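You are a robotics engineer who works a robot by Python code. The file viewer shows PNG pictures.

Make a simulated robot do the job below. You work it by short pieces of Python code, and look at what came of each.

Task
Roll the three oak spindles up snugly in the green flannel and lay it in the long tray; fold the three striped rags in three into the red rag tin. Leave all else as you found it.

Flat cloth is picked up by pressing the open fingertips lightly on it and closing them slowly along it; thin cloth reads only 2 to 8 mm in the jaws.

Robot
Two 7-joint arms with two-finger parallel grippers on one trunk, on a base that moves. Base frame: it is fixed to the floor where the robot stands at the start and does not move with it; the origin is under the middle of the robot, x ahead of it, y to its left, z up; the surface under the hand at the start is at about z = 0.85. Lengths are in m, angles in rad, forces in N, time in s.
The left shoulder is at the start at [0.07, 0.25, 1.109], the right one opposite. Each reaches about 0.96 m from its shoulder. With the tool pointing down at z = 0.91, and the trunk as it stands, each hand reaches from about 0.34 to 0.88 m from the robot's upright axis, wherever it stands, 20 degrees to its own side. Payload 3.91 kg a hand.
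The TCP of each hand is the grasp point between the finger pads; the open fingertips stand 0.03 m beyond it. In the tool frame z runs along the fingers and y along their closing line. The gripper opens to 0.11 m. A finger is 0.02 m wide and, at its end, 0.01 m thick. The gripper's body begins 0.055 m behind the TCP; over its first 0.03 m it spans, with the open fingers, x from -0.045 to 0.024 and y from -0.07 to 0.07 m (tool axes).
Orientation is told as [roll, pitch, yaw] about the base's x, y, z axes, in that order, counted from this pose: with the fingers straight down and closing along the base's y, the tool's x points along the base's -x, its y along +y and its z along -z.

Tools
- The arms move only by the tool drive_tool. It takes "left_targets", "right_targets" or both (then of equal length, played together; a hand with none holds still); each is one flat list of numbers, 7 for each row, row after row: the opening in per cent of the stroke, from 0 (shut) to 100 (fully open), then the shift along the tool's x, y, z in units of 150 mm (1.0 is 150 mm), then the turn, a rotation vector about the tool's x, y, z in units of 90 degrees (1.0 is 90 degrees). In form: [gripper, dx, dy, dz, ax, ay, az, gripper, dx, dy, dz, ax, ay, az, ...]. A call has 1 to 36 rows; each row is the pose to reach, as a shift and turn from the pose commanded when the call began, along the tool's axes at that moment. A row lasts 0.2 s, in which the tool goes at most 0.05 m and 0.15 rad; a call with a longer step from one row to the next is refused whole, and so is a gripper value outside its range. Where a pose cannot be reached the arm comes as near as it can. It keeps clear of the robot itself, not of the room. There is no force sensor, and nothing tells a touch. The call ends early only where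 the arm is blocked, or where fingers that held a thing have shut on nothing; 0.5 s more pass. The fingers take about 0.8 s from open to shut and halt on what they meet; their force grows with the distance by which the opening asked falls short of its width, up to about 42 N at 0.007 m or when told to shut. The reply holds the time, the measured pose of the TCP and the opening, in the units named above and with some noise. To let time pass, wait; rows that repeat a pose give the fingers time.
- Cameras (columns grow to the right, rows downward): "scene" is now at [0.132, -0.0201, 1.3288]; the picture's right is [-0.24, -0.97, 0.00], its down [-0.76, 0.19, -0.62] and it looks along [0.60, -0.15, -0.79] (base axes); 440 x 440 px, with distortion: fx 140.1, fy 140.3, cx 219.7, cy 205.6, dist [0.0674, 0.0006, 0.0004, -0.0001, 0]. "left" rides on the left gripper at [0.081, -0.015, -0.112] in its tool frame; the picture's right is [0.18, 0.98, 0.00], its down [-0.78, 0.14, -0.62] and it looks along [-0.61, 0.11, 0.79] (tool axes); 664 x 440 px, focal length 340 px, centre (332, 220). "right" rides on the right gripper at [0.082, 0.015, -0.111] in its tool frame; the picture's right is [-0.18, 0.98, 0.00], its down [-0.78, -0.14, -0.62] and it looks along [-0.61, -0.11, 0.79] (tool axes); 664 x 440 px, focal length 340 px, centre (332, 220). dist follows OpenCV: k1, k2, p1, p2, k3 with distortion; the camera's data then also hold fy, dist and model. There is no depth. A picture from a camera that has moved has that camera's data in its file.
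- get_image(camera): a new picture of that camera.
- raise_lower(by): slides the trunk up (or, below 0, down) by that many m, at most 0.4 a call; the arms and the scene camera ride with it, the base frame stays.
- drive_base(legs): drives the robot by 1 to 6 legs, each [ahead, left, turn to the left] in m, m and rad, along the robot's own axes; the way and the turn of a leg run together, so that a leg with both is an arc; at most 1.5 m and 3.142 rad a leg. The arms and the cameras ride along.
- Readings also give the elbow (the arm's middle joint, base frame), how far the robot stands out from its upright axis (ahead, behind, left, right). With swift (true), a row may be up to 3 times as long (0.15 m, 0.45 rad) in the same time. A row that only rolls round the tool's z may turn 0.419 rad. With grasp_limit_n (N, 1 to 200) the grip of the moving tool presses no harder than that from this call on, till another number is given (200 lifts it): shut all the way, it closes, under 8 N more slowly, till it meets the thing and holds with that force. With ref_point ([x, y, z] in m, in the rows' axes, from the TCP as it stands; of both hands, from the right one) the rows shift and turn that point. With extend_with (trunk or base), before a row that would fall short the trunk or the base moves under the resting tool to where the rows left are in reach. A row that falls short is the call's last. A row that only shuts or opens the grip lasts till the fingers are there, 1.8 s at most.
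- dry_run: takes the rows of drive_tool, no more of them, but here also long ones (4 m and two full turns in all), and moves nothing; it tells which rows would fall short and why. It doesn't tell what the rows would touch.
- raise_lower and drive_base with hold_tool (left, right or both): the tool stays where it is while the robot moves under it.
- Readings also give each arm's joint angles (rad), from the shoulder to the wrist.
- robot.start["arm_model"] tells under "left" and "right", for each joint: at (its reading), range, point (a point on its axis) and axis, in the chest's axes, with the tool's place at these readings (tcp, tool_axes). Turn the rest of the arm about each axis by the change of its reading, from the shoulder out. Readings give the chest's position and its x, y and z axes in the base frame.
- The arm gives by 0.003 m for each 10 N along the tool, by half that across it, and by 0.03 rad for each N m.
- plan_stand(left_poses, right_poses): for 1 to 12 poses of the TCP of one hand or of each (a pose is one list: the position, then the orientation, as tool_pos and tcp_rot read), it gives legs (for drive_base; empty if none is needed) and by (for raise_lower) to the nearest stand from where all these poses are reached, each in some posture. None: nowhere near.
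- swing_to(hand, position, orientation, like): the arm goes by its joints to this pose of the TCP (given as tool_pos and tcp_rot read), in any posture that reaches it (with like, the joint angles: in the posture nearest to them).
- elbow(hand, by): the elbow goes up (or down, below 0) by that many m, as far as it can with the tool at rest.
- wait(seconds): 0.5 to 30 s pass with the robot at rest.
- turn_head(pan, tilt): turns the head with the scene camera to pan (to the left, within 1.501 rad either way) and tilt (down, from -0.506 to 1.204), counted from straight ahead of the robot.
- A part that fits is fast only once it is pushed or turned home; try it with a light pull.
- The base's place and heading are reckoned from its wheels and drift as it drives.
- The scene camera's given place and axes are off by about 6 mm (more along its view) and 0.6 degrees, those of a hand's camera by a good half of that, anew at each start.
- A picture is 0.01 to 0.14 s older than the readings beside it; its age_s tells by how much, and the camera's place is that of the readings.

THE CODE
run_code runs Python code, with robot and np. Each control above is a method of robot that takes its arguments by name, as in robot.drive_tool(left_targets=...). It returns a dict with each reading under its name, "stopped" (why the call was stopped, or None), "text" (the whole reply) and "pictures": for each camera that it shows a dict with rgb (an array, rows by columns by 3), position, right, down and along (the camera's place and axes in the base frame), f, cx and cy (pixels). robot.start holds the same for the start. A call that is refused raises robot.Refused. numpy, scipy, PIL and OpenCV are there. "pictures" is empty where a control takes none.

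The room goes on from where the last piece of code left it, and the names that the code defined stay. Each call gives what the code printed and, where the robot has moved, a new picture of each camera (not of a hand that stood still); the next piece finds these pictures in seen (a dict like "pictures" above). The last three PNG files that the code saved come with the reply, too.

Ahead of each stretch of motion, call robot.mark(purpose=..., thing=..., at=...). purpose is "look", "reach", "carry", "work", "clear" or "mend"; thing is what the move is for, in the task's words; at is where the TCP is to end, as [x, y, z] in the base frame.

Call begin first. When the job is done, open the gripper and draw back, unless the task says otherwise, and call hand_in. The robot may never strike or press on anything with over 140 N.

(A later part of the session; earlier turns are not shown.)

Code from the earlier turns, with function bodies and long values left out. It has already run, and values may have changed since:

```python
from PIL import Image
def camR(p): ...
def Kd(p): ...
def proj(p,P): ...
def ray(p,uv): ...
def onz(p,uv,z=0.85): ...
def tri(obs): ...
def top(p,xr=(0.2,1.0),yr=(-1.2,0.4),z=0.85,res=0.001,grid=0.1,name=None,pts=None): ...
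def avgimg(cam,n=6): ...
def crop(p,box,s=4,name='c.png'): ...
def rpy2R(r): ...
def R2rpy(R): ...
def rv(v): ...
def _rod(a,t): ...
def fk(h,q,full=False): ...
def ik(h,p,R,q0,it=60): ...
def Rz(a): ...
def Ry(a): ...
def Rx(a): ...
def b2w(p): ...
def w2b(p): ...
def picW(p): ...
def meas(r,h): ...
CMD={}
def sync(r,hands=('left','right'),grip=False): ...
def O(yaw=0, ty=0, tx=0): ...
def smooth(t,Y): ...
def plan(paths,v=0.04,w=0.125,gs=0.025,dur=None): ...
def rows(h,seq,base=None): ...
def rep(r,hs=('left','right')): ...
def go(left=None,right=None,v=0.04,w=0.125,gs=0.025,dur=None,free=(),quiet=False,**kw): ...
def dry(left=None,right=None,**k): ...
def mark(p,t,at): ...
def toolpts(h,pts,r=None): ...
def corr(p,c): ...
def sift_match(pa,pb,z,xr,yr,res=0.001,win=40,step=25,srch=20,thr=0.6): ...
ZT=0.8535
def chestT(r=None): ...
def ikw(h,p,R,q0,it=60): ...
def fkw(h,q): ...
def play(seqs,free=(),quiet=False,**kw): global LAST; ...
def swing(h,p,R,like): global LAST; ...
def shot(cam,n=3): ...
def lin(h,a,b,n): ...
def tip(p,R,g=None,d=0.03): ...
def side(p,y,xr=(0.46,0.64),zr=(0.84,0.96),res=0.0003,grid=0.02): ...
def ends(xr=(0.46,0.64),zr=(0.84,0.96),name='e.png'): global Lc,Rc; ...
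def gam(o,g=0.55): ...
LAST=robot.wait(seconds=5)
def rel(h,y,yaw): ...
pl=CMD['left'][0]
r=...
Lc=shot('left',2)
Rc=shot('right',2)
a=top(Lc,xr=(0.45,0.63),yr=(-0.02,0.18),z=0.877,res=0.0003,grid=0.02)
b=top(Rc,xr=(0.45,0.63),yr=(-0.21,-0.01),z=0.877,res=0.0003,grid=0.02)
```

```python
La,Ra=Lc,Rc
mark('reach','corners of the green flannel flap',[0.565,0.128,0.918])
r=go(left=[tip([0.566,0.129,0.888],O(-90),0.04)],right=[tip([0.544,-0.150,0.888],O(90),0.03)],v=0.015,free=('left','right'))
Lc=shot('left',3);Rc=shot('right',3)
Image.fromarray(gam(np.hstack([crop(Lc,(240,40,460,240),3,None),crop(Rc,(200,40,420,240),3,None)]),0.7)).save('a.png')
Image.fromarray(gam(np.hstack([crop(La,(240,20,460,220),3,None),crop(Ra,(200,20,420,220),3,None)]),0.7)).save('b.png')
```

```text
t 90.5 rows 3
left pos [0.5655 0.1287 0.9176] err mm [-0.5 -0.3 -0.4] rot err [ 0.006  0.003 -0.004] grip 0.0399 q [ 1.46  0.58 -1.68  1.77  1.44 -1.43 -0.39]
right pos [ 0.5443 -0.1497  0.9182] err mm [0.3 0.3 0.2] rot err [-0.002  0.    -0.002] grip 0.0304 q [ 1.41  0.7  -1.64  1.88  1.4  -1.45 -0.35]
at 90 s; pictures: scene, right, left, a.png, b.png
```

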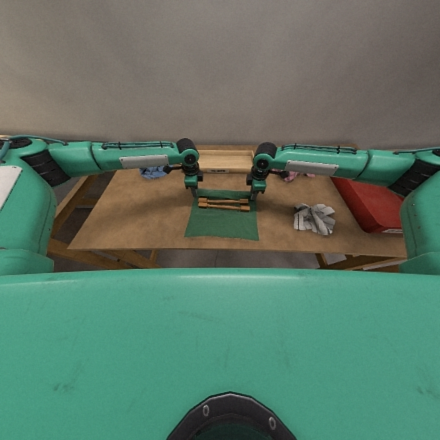

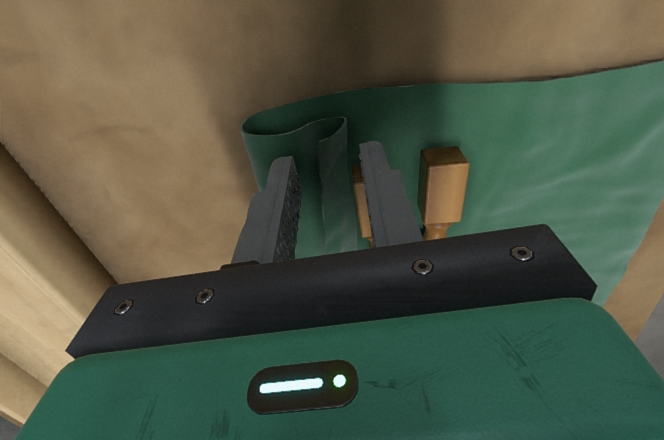

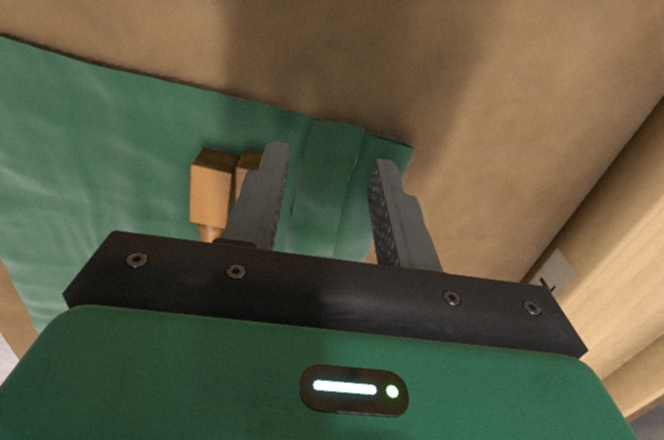

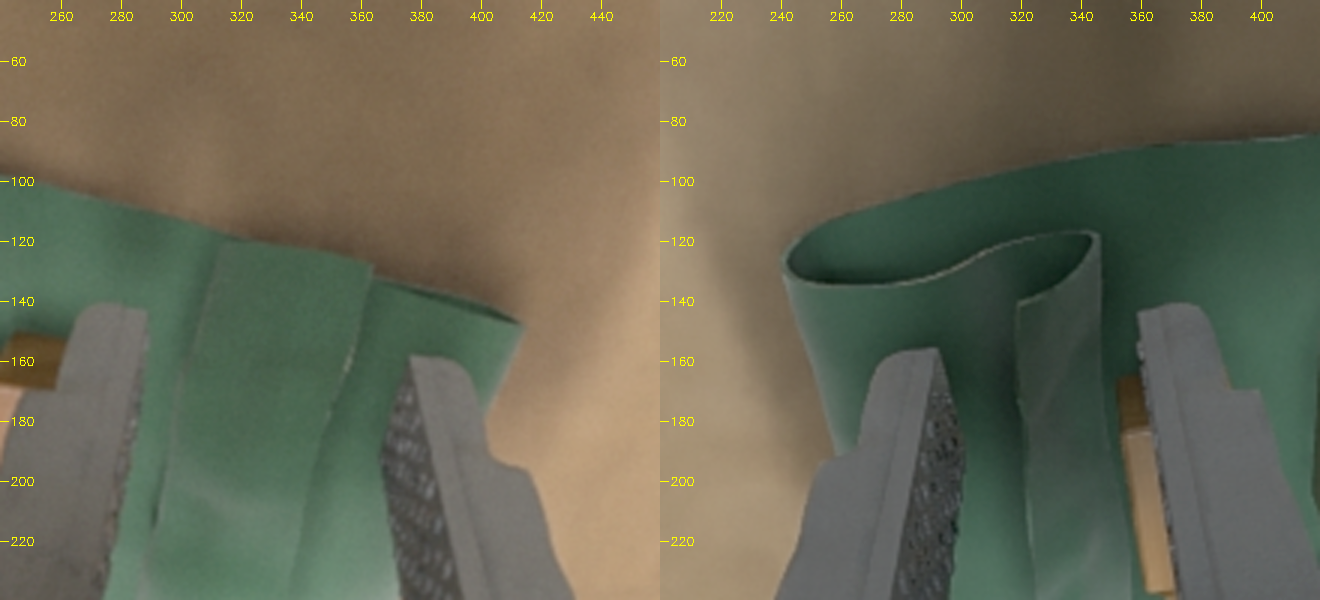

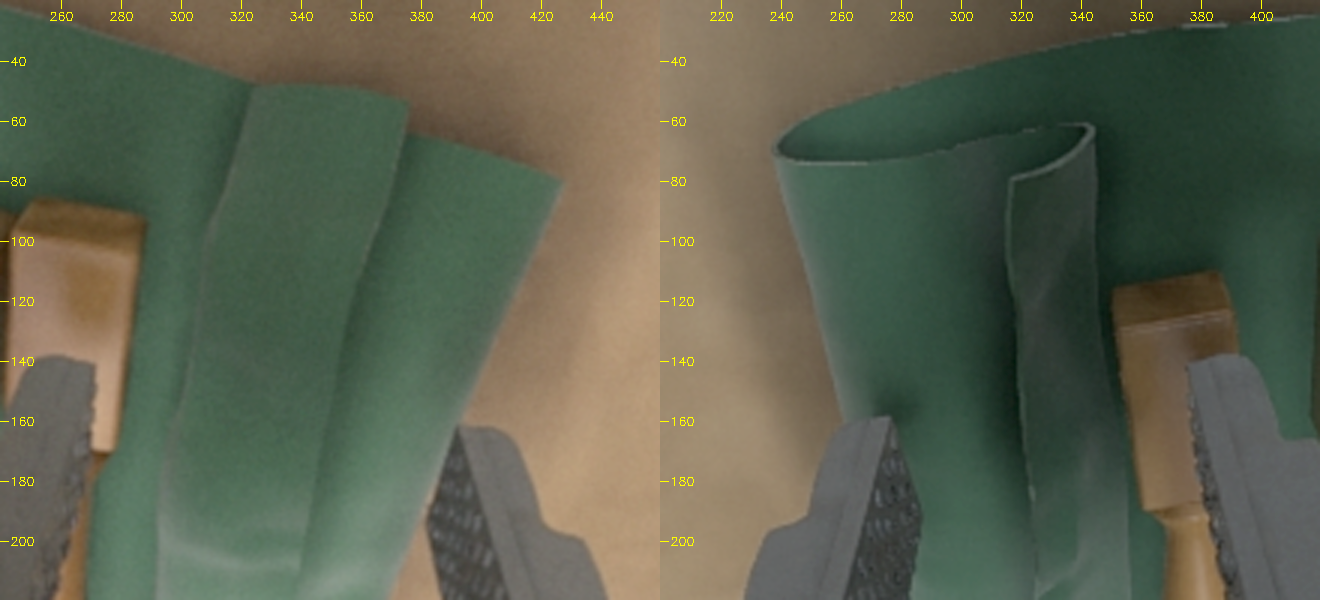

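```python
for n,a,b in [('L hem corner',(375.5,53.5),(364,127.5)),('L crease',(324,48.5),(315,119)),('L rear fold',(427.5,79),(414,147.5)),('L hem edge kink',(358,118),(350,178))]:
    print(n,tri([(La,a),(Lc,b)]))
for n,a,b in [('R hem corner',(316.5,79),(318.5,140.5)),('R crease',(343.5,61.5),(345.5,117)),('R rear fold',(238,69),(241,127)),('R mid',(280,73),(282,133))]:
    print(n,tri([(Ra,a),(Rc,b)]))
```

```text
L hem corner (array([0.5809, 0.1434, 0.8635]), [array([0.4, 0.1]), array([-0.5, -0.1])])
L crease (array([0.5556, 0.1386, 0.8515]), [array([0.6, 0.2]), array([-0.6, -0.1])])
L rear fold (array([0.6116, 0.1355, 0.8594]), [array([-0.3,  0. ]), array([0.2, 0. ])])
L hem edge kink (array([0.5823, 0.1042, 0.8488]), [array([0.8, 0.2]), array([-0.9, -0.1])])
R hem corner (array([ 0.5478, -0.1589,  0.8761]), [array([0.1, 0. ]), array([-0.1,  0. ])])
R crease (array([ 0.5338, -0.1583,  0.8508]), [array([ 0.5, -0. ]), array([-0.4,  0. ])])
R rear fold (array([ 0.5878, -0.167 ,  0.8618]), [array([0.1, 0. ]), array([-0.1,  0. ])])
R mid (array([ 0.5657, -0.1632,  0.8695]), [array([-0.2,  0. ]), array([0.2, 0. ])])
at 90 s; pictures: none, as the robot has not moved
```

```python
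mark('work','pinch the hem of the green flannel',[0.56,0.129,0.89])
go(left=[tip([0.5685,0.130,0.860],O(-90),0.036)],right=[tip([0.5425,-0.149,0.8645],O(90),0.028)],v=0.012,quiet=True)
La=shot('left',1);Ra=shot('right',1)
sq={}
for h,dx in (('left',-0.008),('right',-0.001)):
    p,R,g=CMD[h];b=(p+[dx,0,0],R,0.0)
    sq[h]=lin(h,CMD[h],b,6)+[b]
r=play(sq)
Lc=shot('left',2);Rc=shot('right',2)
Image.fromarray(gam(np.vstack([np.hstack([crop(A,(240,60,440,220),3,None),crop(B,(220,60,420,220),3,None)]) for A,B in ((La,Ra),(Lc,Rc))]),0.7)).save('a.png')
```

```text
t 93.1 rows 7
left pos [0.5608 0.1299 0.8899] err mm [ 0.3 -0.1 -0.1] rot err [-0.003 -0.     0.007] grip 0.0022 q [ 1.43  0.58 -1.71  1.77  1.4  -1.37 -0.37]
right pos [ 0.5412 -0.149   0.8947] err mm [-0.3 -0.   0.2] rot err [-0.002 -0.002 -0.002] grip 0.002 q [ 1.38  0.69 -1.65  1.87  1.36 -1.42 -0.35]
at 93 s; pictures: scene, right, left, a.png
```

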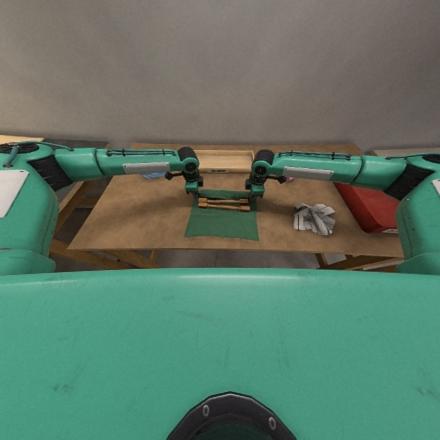

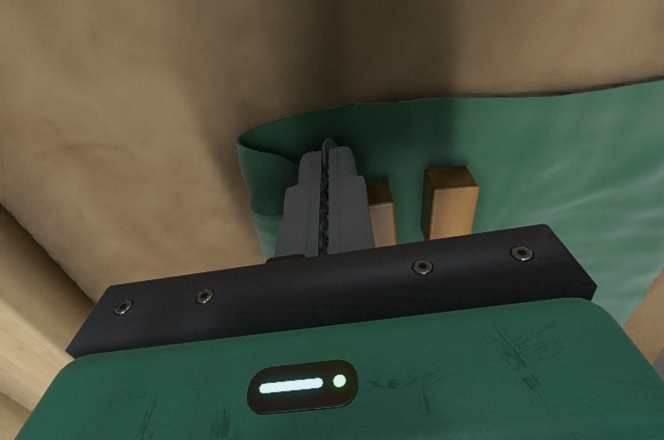

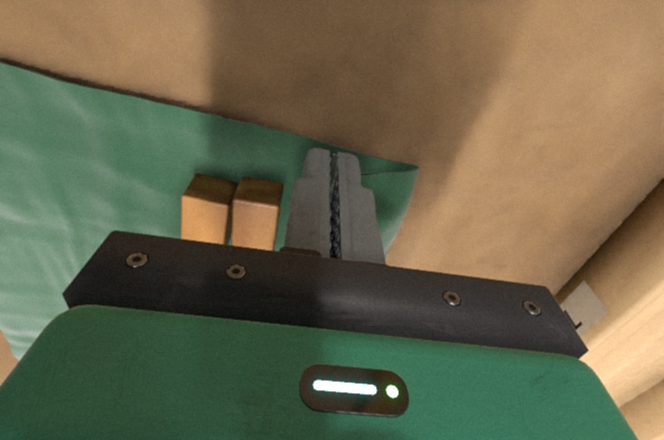

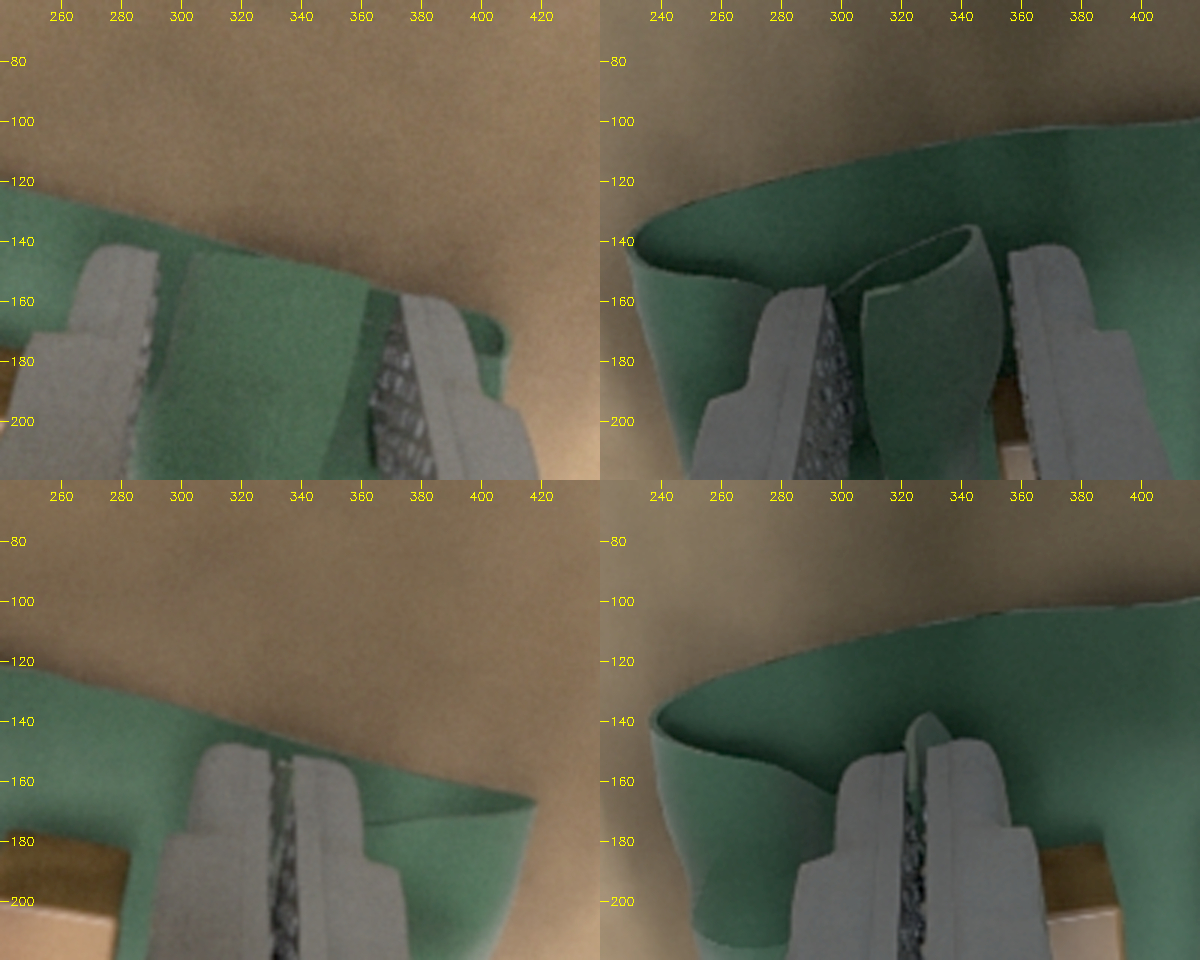

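```python
mark('work','draw the green flannel over the spindles',[0.47,0.13,0.917])
r=go(left=[tip([0.558,0.130,0.895],O(-90,-8)),tip([0.53,0.131,0.90],O(-90,-20)),tip([0.485,0.131,0.89],O(-90,-30))],
     right=[tip([0.538,-0.149,0.897],O(90,-8)),tip([0.508,-0.150,0.902],O(90,-20)),tip([0.463,-0.150,0.89],O(90,-30))],v=0.014)
Lc=shot('left',2);Rc=shot('right',2);S9=shot('scene',3)
crop(S9,(160,130,290,250),8,'b.png')
a=top(Lc,xr=(0.43,0.63),yr=(-0.02,0.18),z=0.877,res=0.0003,grid=0.02);b=top(Rc,xr=(0.43,0.63),yr=(-0.21,-0.01),z=0.877,res=0.0003,grid=0.02)
Image.fromarray(gam(np.hstack([a,b]),0.7)).save('t0.png')
```

```text
t 95.4 rows 9
left pos [0.47   0.1306 0.9158] err mm [-0.  -0.4 -0.2] rot err [-0.009 -0.     0.007] grip 0.0024 q [ 1.41  0.69 -1.83  2.3   0.7  -1.45  0.16]
right pos [ 0.4475 -0.1506  0.916 ] err mm [-0.5 -0.6  0. ] rot err [-0.     0.002  0.   ] grip 0.002 q [ 1.32  0.79 -1.77  2.4   0.65 -1.51  0.14]
at 96 s; pictures: scene, right, left, b.png, t0.png
```

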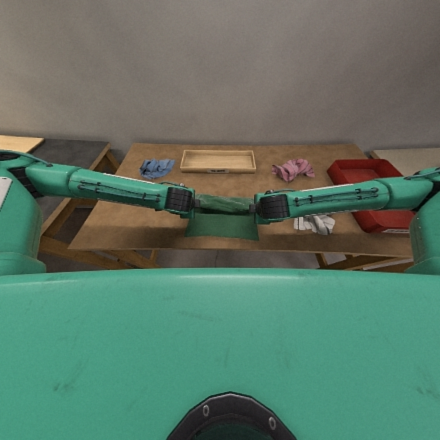

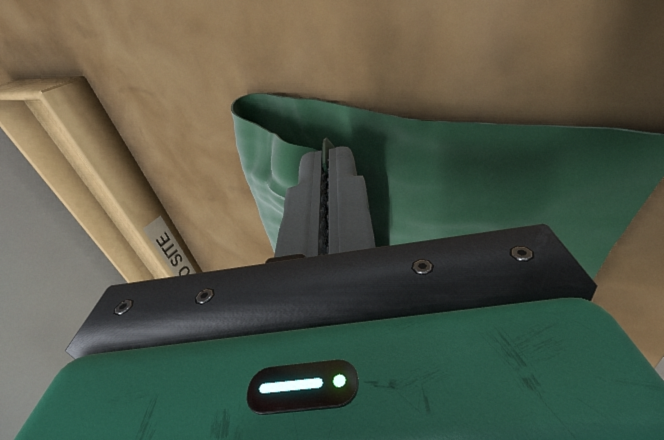

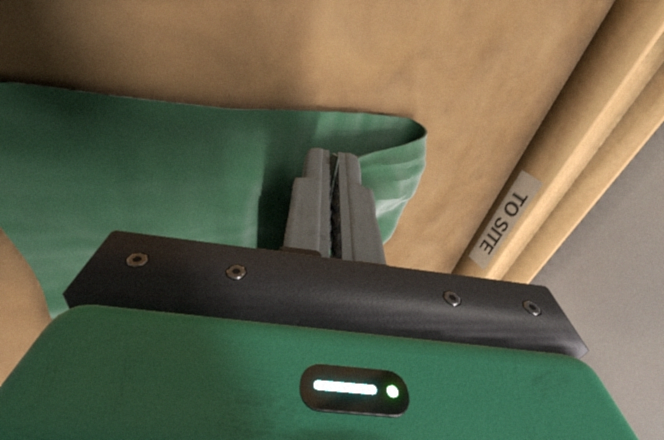

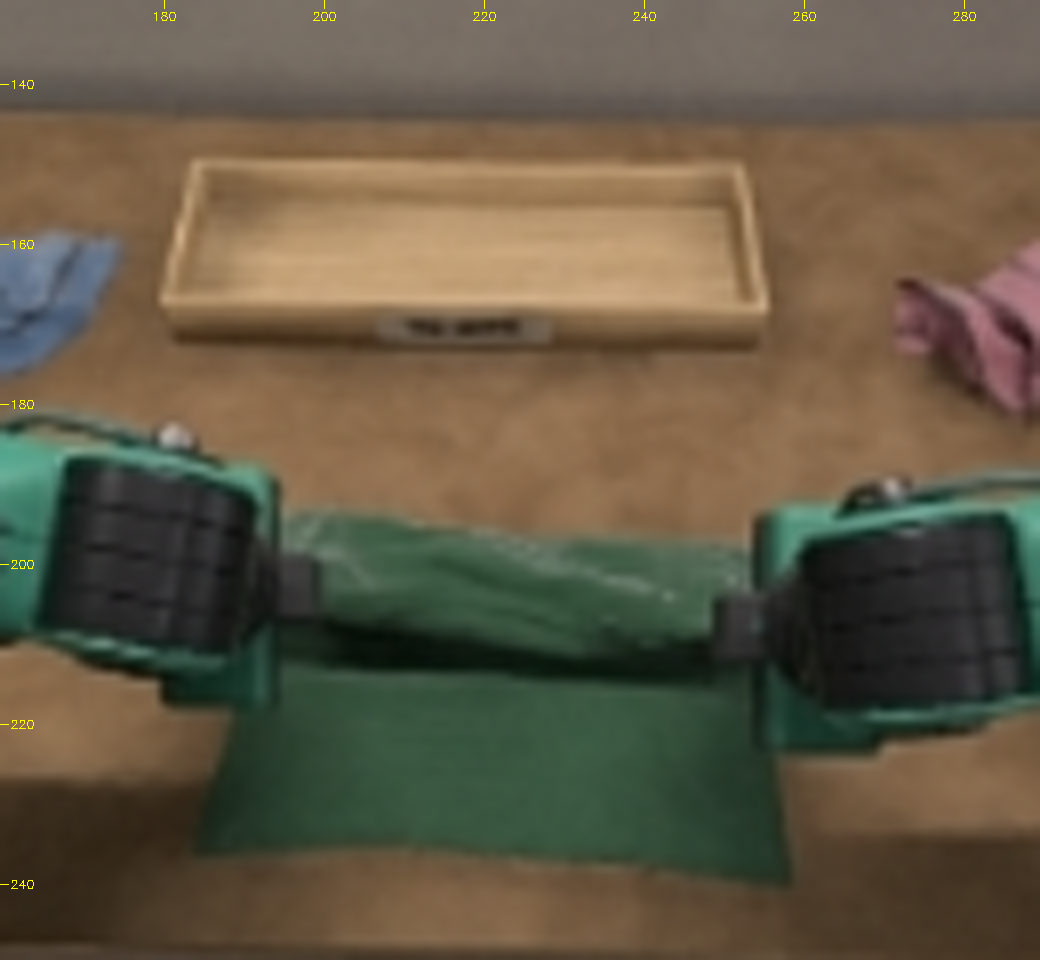

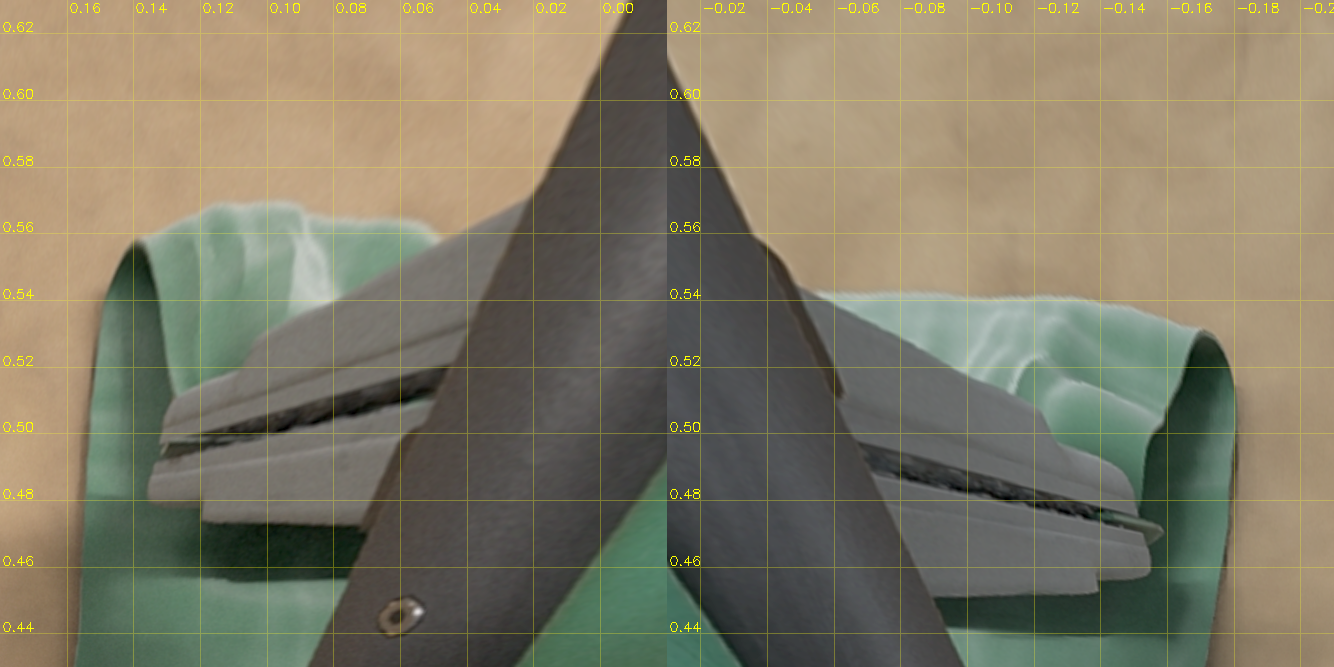

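```python
mark('work','draw the green flannel over the spindles',[0.44,0.13,0.905])
r=go(left=[tip([0.462,0.131,0.885],O(-90,-15)),tip([0.443,0.131,0.876],O(-90,-5))],
     right=[tip([0.461,-0.150,0.884],O(90,-15)),tip([0.459,-0.150,0.876],O(90,-5))],v=0.012)
Lc=shot('left',2);Rc=shot('right',2);S9=shot('scene',3)
top(S9,xr=(0.28,0.65),yr=(-0.25,0.25),z=0.866,res=0.0005,grid=0.05,name='t1.png')
a=top(Lc,xr=(0.41,0.61),yr=(-0.02,0.18),z=0.877,res=0.0003,grid=0.02);b=top(Rc,xr=(0.41,0.61),yr=(-0.21,-0.01),z=0.877,res=0.0003,grid=0.02)
Image.fromarray(gam(np.hstack([a,b]),0.7)).save('t0.png')
```

```text
t 96.8 rows 4
left pos [0.4397 0.1301 0.9053] err mm [-0.7 -0.9 -0.6] rot err [-0.007 -0.004  0.007] grip 0.0024 q [ 1.42  0.69 -1.75  2.19  1.22 -1.41 -0.03]
right pos [ 0.4562 -0.1499  0.9061] err mm [-0.2  0.1  0.2] rot err [ 0.004  0.    -0.001] grip 0.002 q [ 1.38  0.78 -1.69  2.18  1.22 -1.43 -0.11]
at 97 s; pictures: scene, right, left, t1.png, t0.png
```

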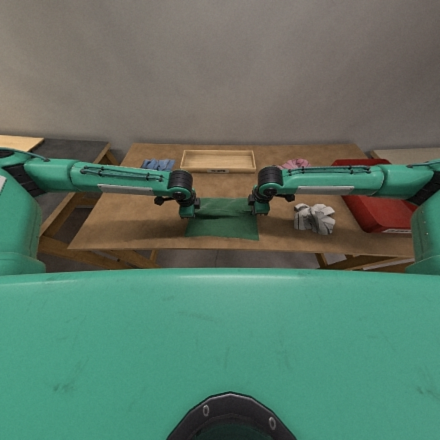

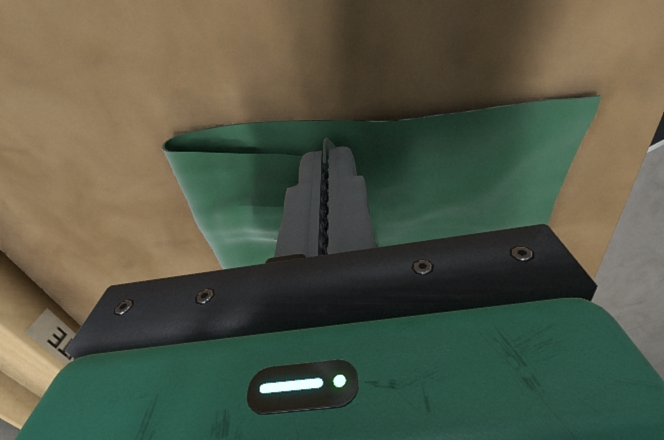

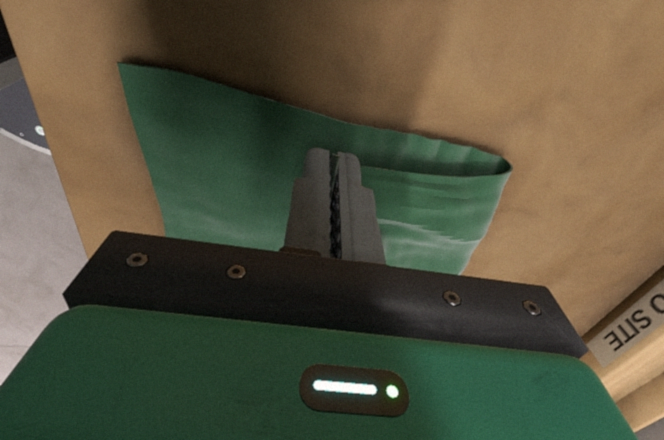

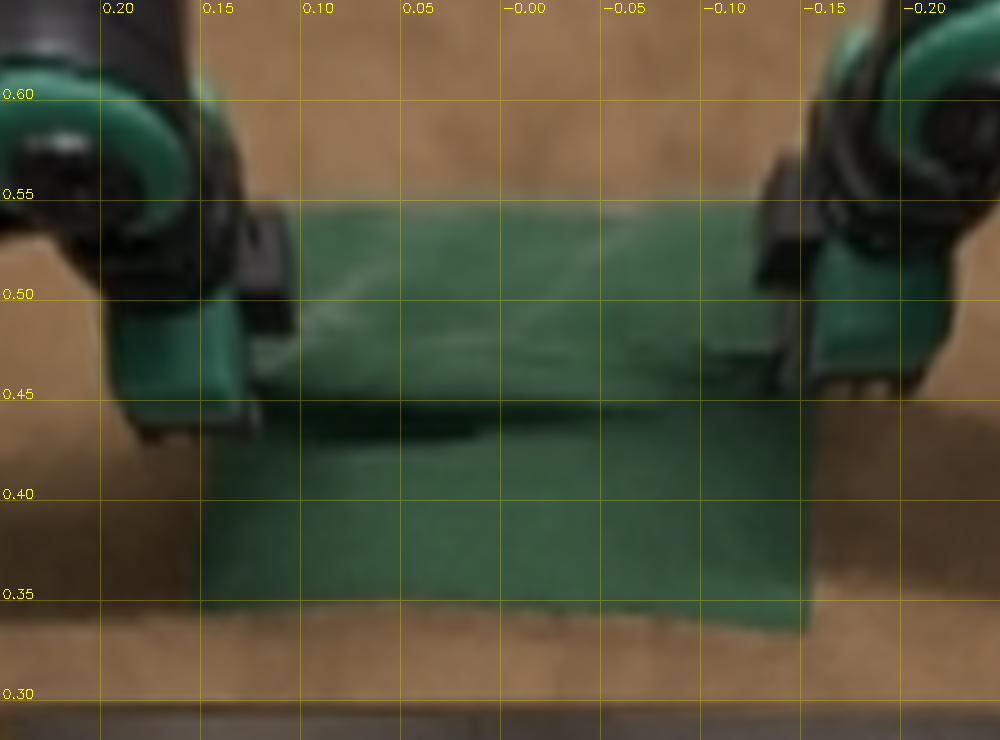

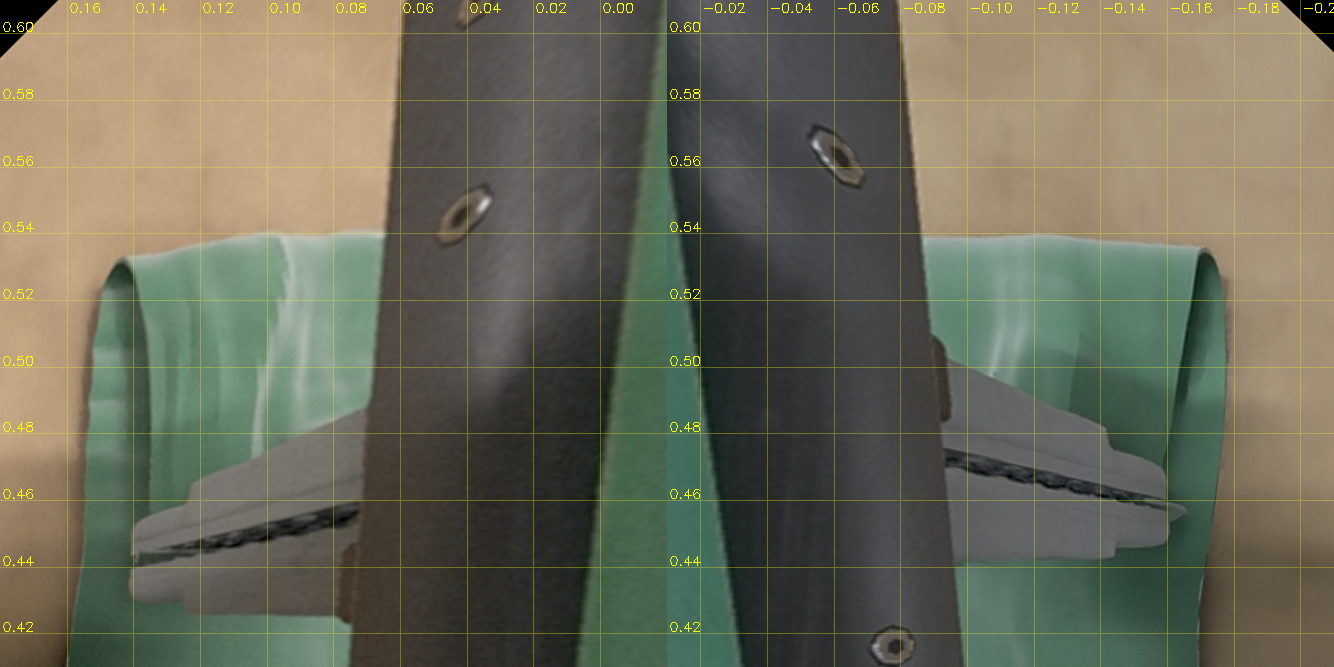

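```python
mark('work','lay the flannel hem in front of the spindles',[0.44,0.13,0.893])
go(left=[tip([0.449,0.131,0.864],O(-90,-20))],right=[tip([0.464,-0.150,0.864],O(90,-20))],v=0.008,quiet=True)
mark('clear','green flannel hem',[0.507,0.09,0.93])
r=go(left=[tip([0.449,0.131,0.868],O(-90,-20),0.02),tip([0.448,0.130,0.895],O(-90,-14),0.035),tip([0.485,0.105,0.91],O(-90,-4),0.08),tip([0.507,0.090,0.90],O(-90,0),0.105)],
     right=[tip([0.464,-0.150,0.868],O(90,-20),0.02),tip([0.462,-0.148,0.895],O(90,-14),0.035),tip([0.49,-0.125,0.91],O(90,-4),0.08),tip([0.507,-0.112,0.90],O(90,0),0.105)],v=0.02,gs=0.02,dur=[2.5,0,0,0],free=('left','right'))
def look2(xr=(0.41,0.61),z=0.877,scene=True):
    global Lc,Rc,Sc
    Lc=shot('left',2);Rc=shot('right',2)
    if scene:
        Sc=shot('scene',3);top(Sc,xr=(0.28,0.70),yr=(-0.25,0.25),z=0.866,res=0.0005,grid=0.05,name='t1.png')
    a=top(Lc,xr=xr,yr=(-0.02,0.18),z=z,res=0.0003,grid=0.02);b=top(Rc,xr=xr,yr=(-0.21,-0.01),z=z,res=0.0003,grid=0.02)
    Image.fromarray(gam(np.hstack([a,b]),0.7)).save('t0.png')
look2()
```

```text
t 100.4 rows 8
left pos [0.5069 0.0893 0.9298] err mm [-0.1 -0.7 -0.2] rot err [-0.005 -0.003  0.008] grip 0.1047 q [ 1.47  0.55 -1.69  1.93  1.42 -1.44 -0.18]
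right pos [ 0.5068 -0.1117  0.9306] err mm [-0.2  0.3  0.6] rot err [-0.002  0.002 -0.001] grip 0.1049 q [ 1.43  0.64 -1.64  1.97  1.4  -1.48 -0.21]
at 100 s; pictures: scene, right, left, t1.png, t0.png
```

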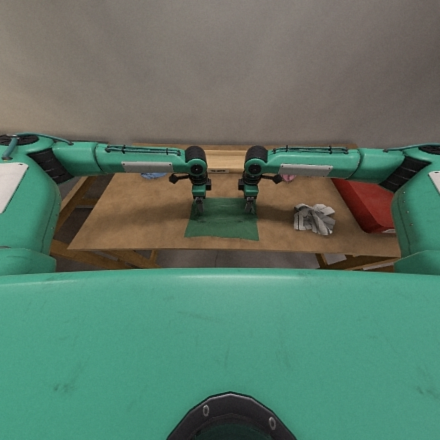

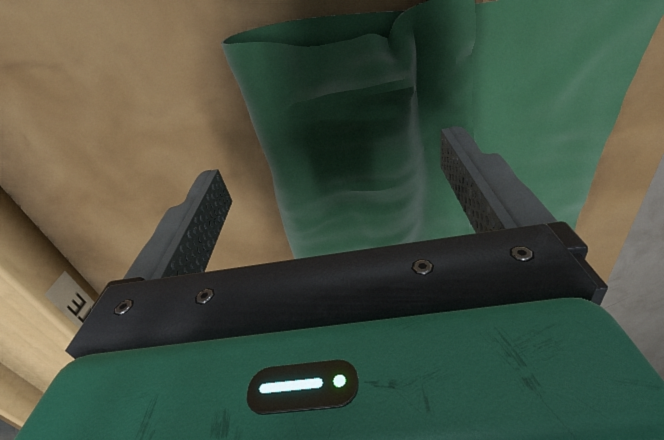

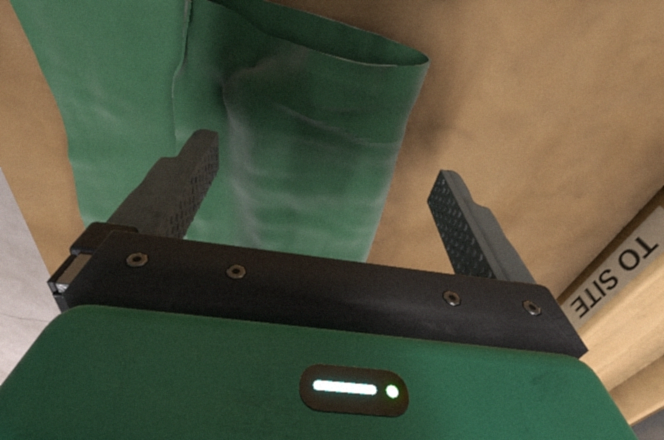

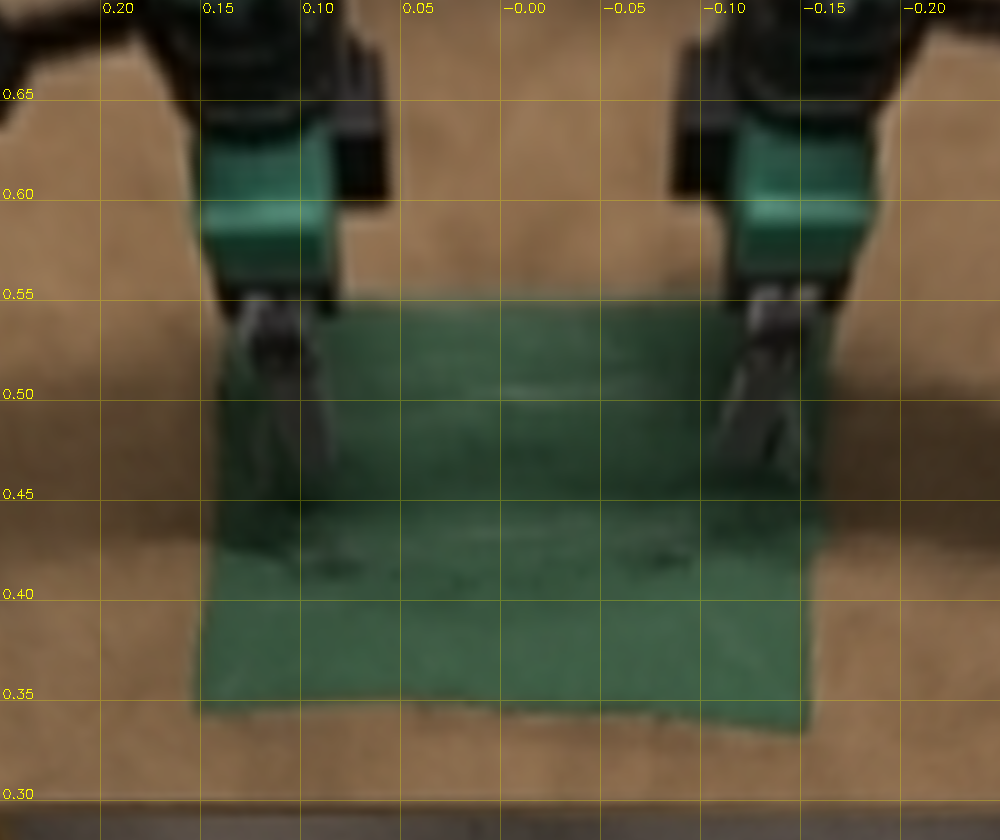

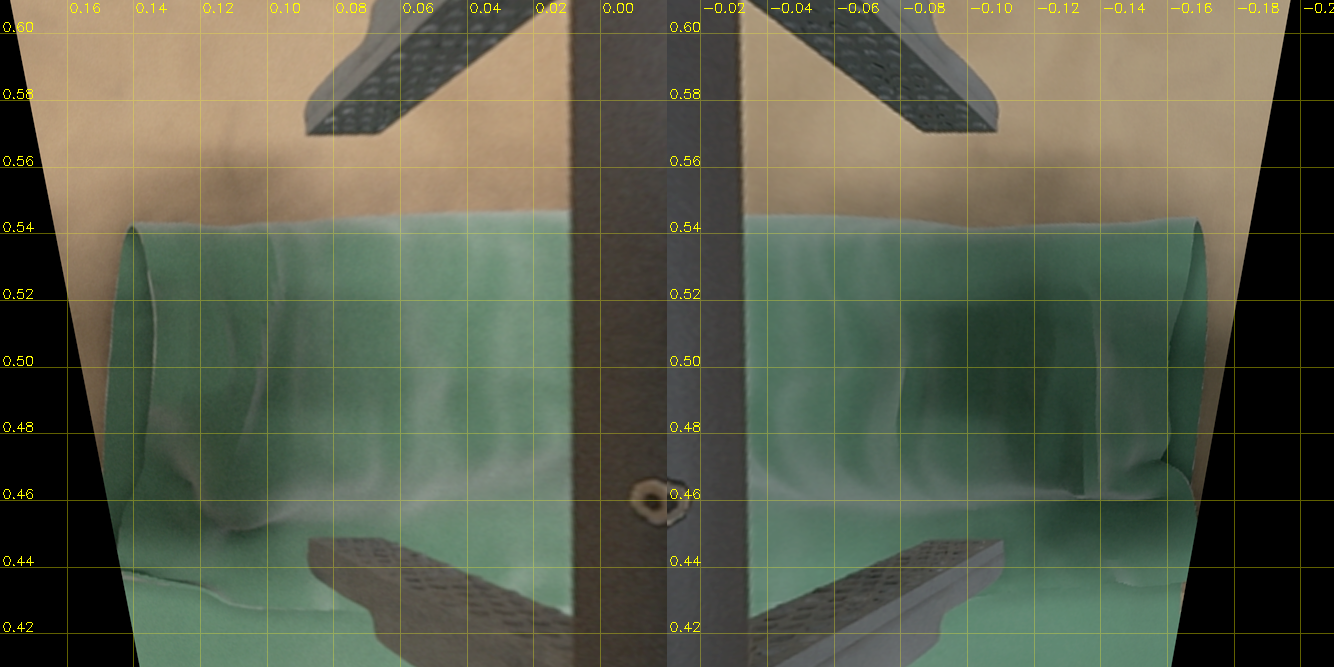

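```python
YL,YR=0.085,-0.111
mark('reach','spindles in the green flannel',[0.501,YL,0.889])
go(left=[tip([0.501,YL,0.8595],O(-90),0.105)],right=[tip([0.502,YR,0.8585],O(90),0.105)],v=0.016)
mark('work','squeeze the spindles together in the flannel',[0.505,YL,0.889])
sq={}
for h in ('left','right'):
    p,R,g=CMD[h];b=(np.array([0.505,p[1],p[2]]),R,0.058)
    sq[h]=lin(h,CMD[h],b,7)+[b]
r=play(sq,grasp_limit_n=30)
look2()
```

```text
t 101.5 rows 3
left pos [0.5005 0.0856 0.8897] err mm [-0.5  0.6  0.2] rot err [-0.005 -0.004 -0.   ] grip 0.1047 q [ 1.41  0.53 -1.72  1.92  1.35 -1.39 -0.18]
right pos [ 0.5024 -0.1111  0.8885] err mm [ 0.4 -0.1 -0. ] rot err [-0.002 -0.002 -0.001] grip 0.1049 q [ 1.36  0.63 -1.68  1.96  1.32 -1.43 -0.2 ]
t 104.6 rows 8
left pos [0.5046 0.086  0.8903] err mm [-0.4  1.   0.8] rot err [-0.004 -0.002  0.002] grip 0.068 q [ 1.41  0.53 -1.72  1.9   1.36 -1.39 -0.19]
right pos [ 0.5042 -0.111   0.8896] err mm [-0.8 -0.   1.1] rot err [ 0.002 -0.003 -0.001] grip 0.068 q [ 1.36  0.63 -1.67  1.95  1.32 -1.43 -0.21]
at 105 s; pictures: scene, right, left, t1.png, t0.png
```

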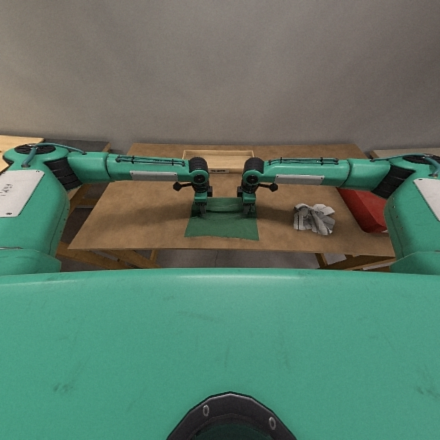

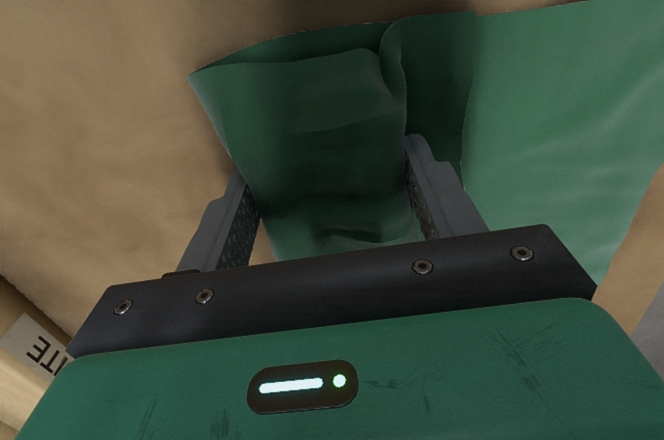

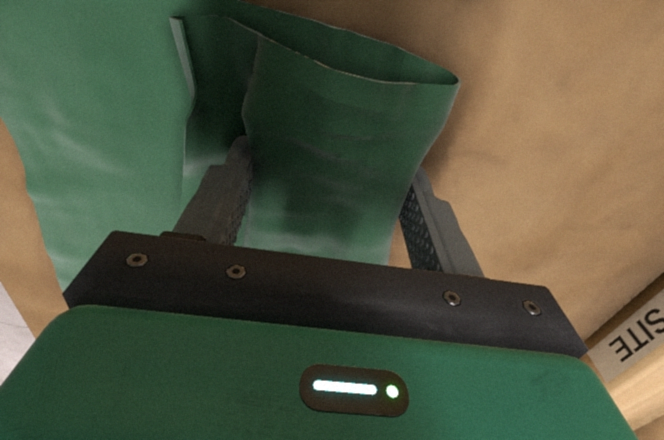

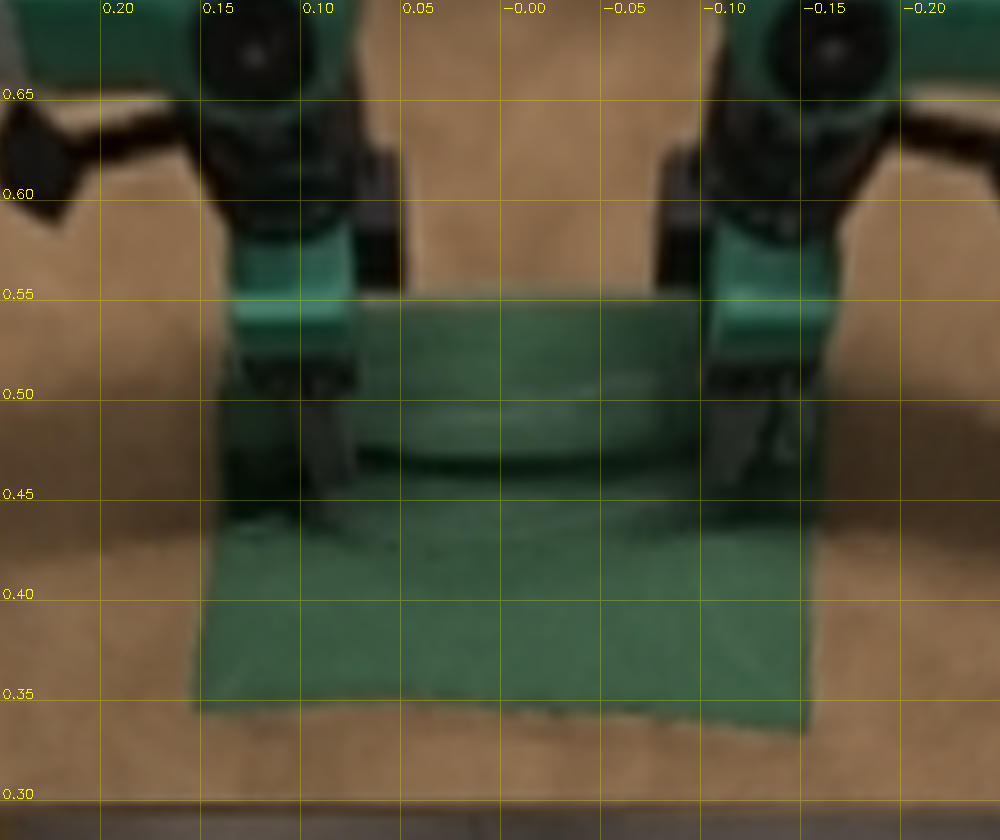

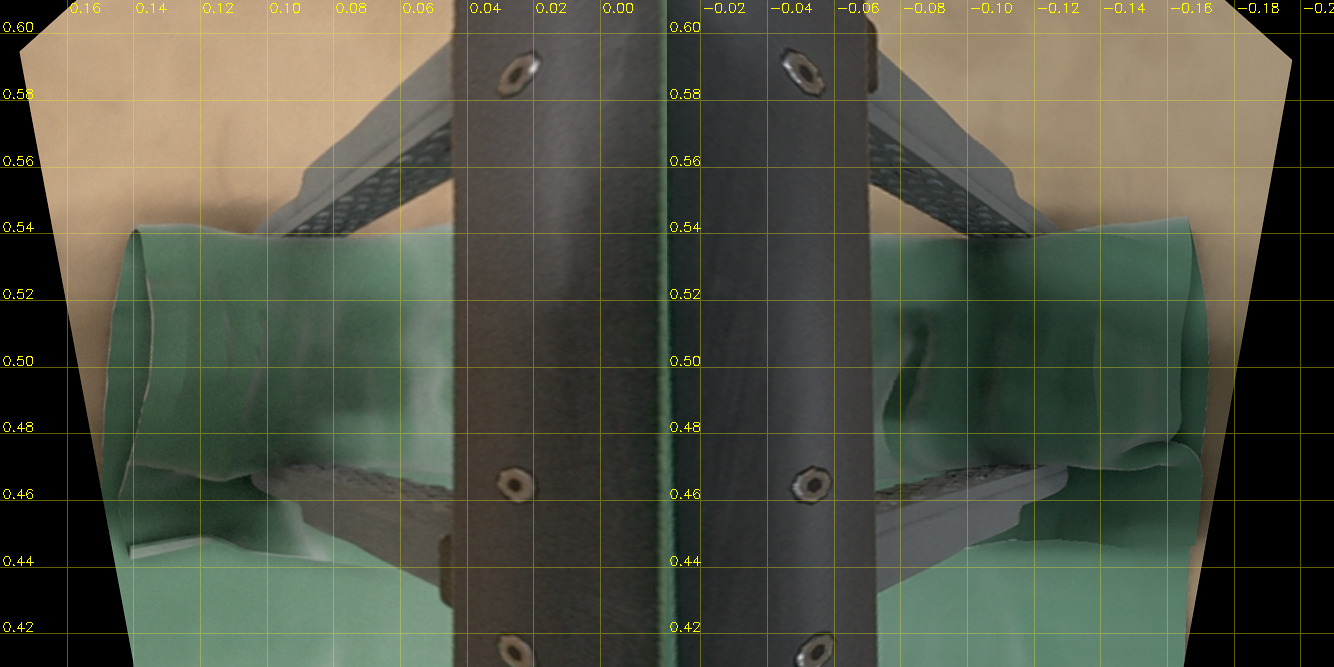

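```python
HC=ZT+0.045
def C3(h,x=0.545,z=None): return np.array([x,YL if h=='left' else YR,HC if z is None else z])
YAW={'left':-90,'right':90}
DW=0.023
def gp(h,lean,d,g=None,x=0.545,z=None): return tip(C3(h,x,z),O(YAW[h],lean),g,d)
P={h:[gp(h,-10,DW,None,0.511,0.878),gp(h,-27,DW,None,0.527,0.891),gp(h,-45,DW)] for h in YAW}
mark('work','roll the spindles up in the green flannel',P['left'][-1][0])
r=go(left=P['left'],right=P['right'],v=0.012,w=0.11)
def look3():
    global Lc,Rc,Sc
    Lc=shot('left',2);Rc=shot('right',2);Sc=shot('scene',3)
    Image.fromarray(gam(np.hstack([crop(Lc,(170,0,500,260),2,None),crop(Rc,(160,0,490,260),2,None)]),0.65)).save('a.png')
    Image.fromarray(gam(crop(Sc,(165,165,285,245),8,None),0.8)).save('b.png')
look3()
```

```text
t 106.7 rows 8
left pos [0.529  0.0862 0.9157] err mm [0.2 1.2 0.9] rot err [-0.002 -0.006 -0.   ] grip 0.0675 q [ 1.42  0.53 -1.9   2.17  0.43 -1.47  0.26]
right pos [ 0.5282 -0.1116  0.9141] err mm [-0.6 -0.6 -0.7] rot err [-0.001 -0.009  0.008] grip 0.0683 q [ 1.34  0.66 -1.83  2.22  0.38 -1.48  0.19]
at 107 s; pictures: scene, right, left, a.png, b.png
```

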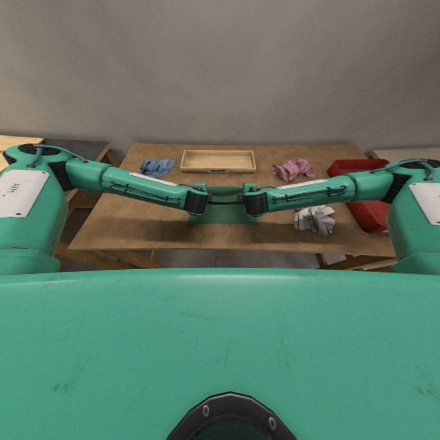

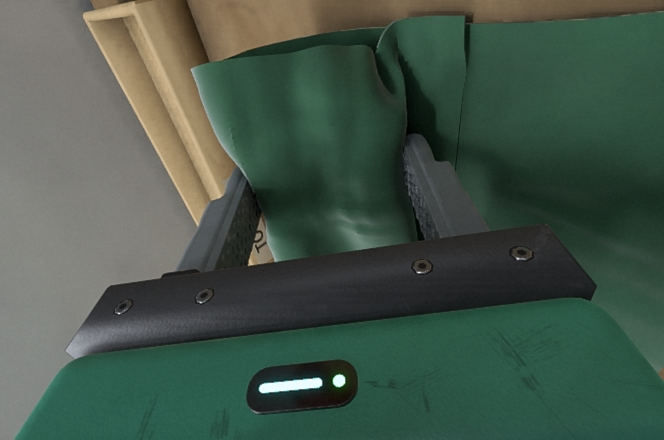

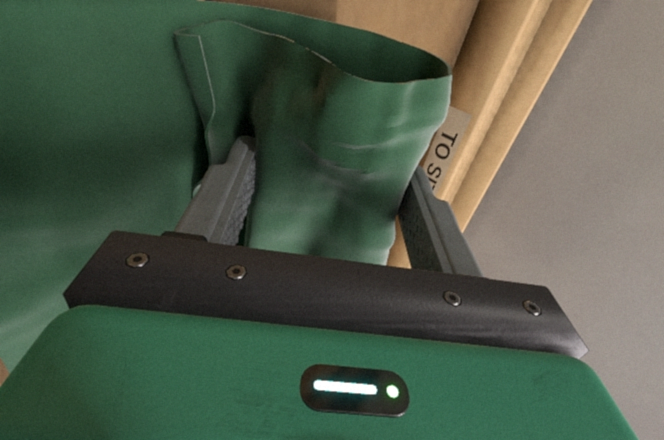

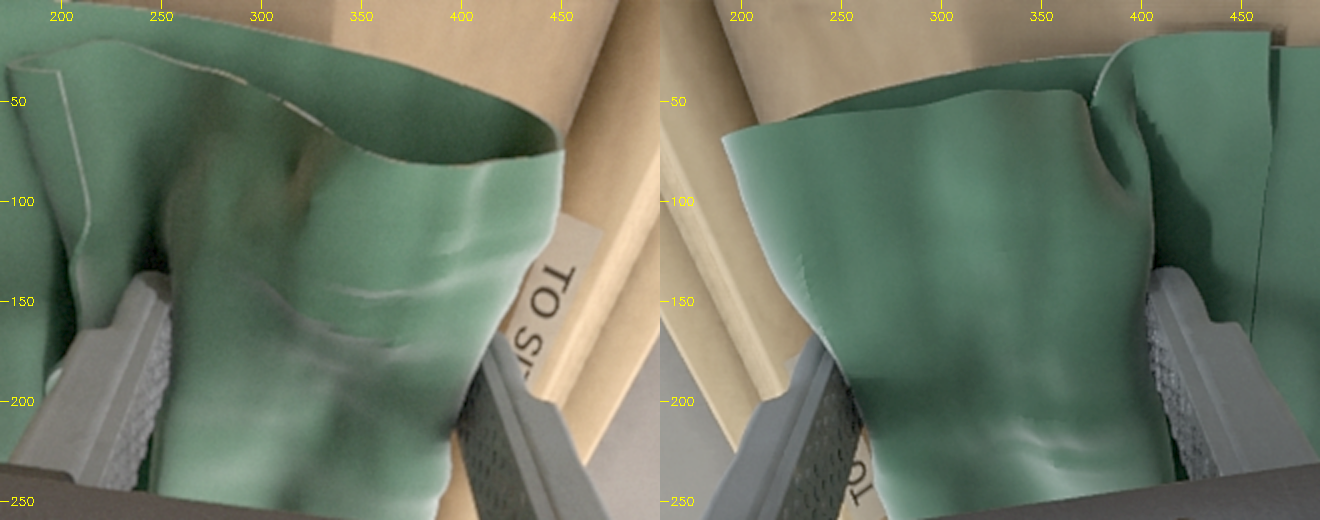

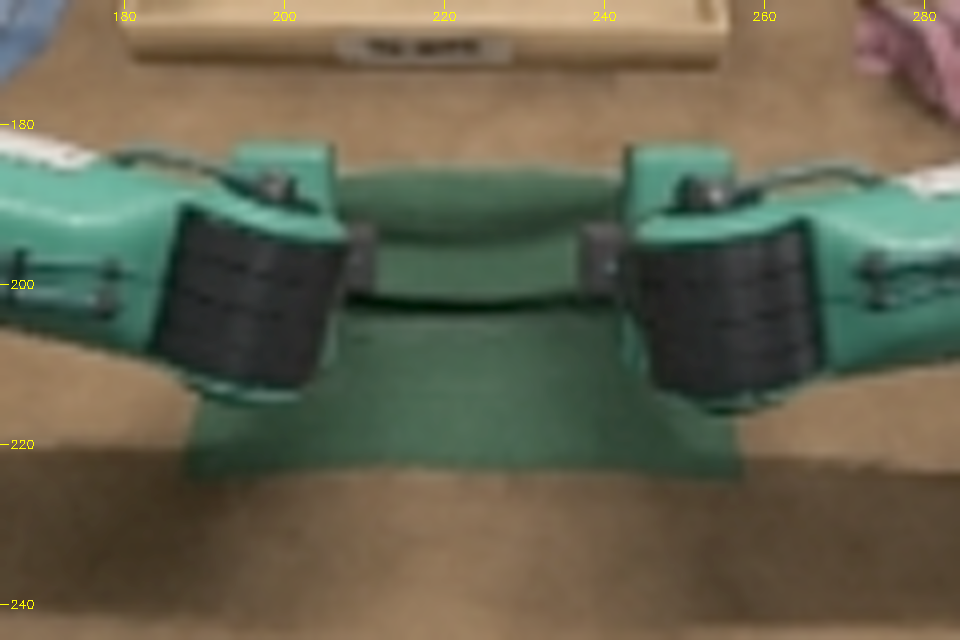

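```python
Pr=[gp('right',-45,DW,0.081),gp('right',-44,0.055,0.081),gp('right',-5,0.092,0.062),gp('right',45,0.086,0.044)]
dry(right=Pr+[gp('right',45,0.005,0.044)])
mark('work','regrip the flannel roll',Pr[-1][0])
go(right=Pr[:1],dur=[3],quiet=True)
r=go(right=Pr[1:],v=0.022)
look3()
```

```text
19 rows; every row is in reach
t 111.5 rows 16
right pos [ 0.6048 -0.1107  0.9595] err mm [-1.   0.3  0.2] rot err [ 0.    -0.002  0.001] grip 0.0454 q [ 1.48  0.32 -1.73  1.06  2.13 -1.93 -0.76]
at 111 s; pictures: scene, right, a.png, b.png
```

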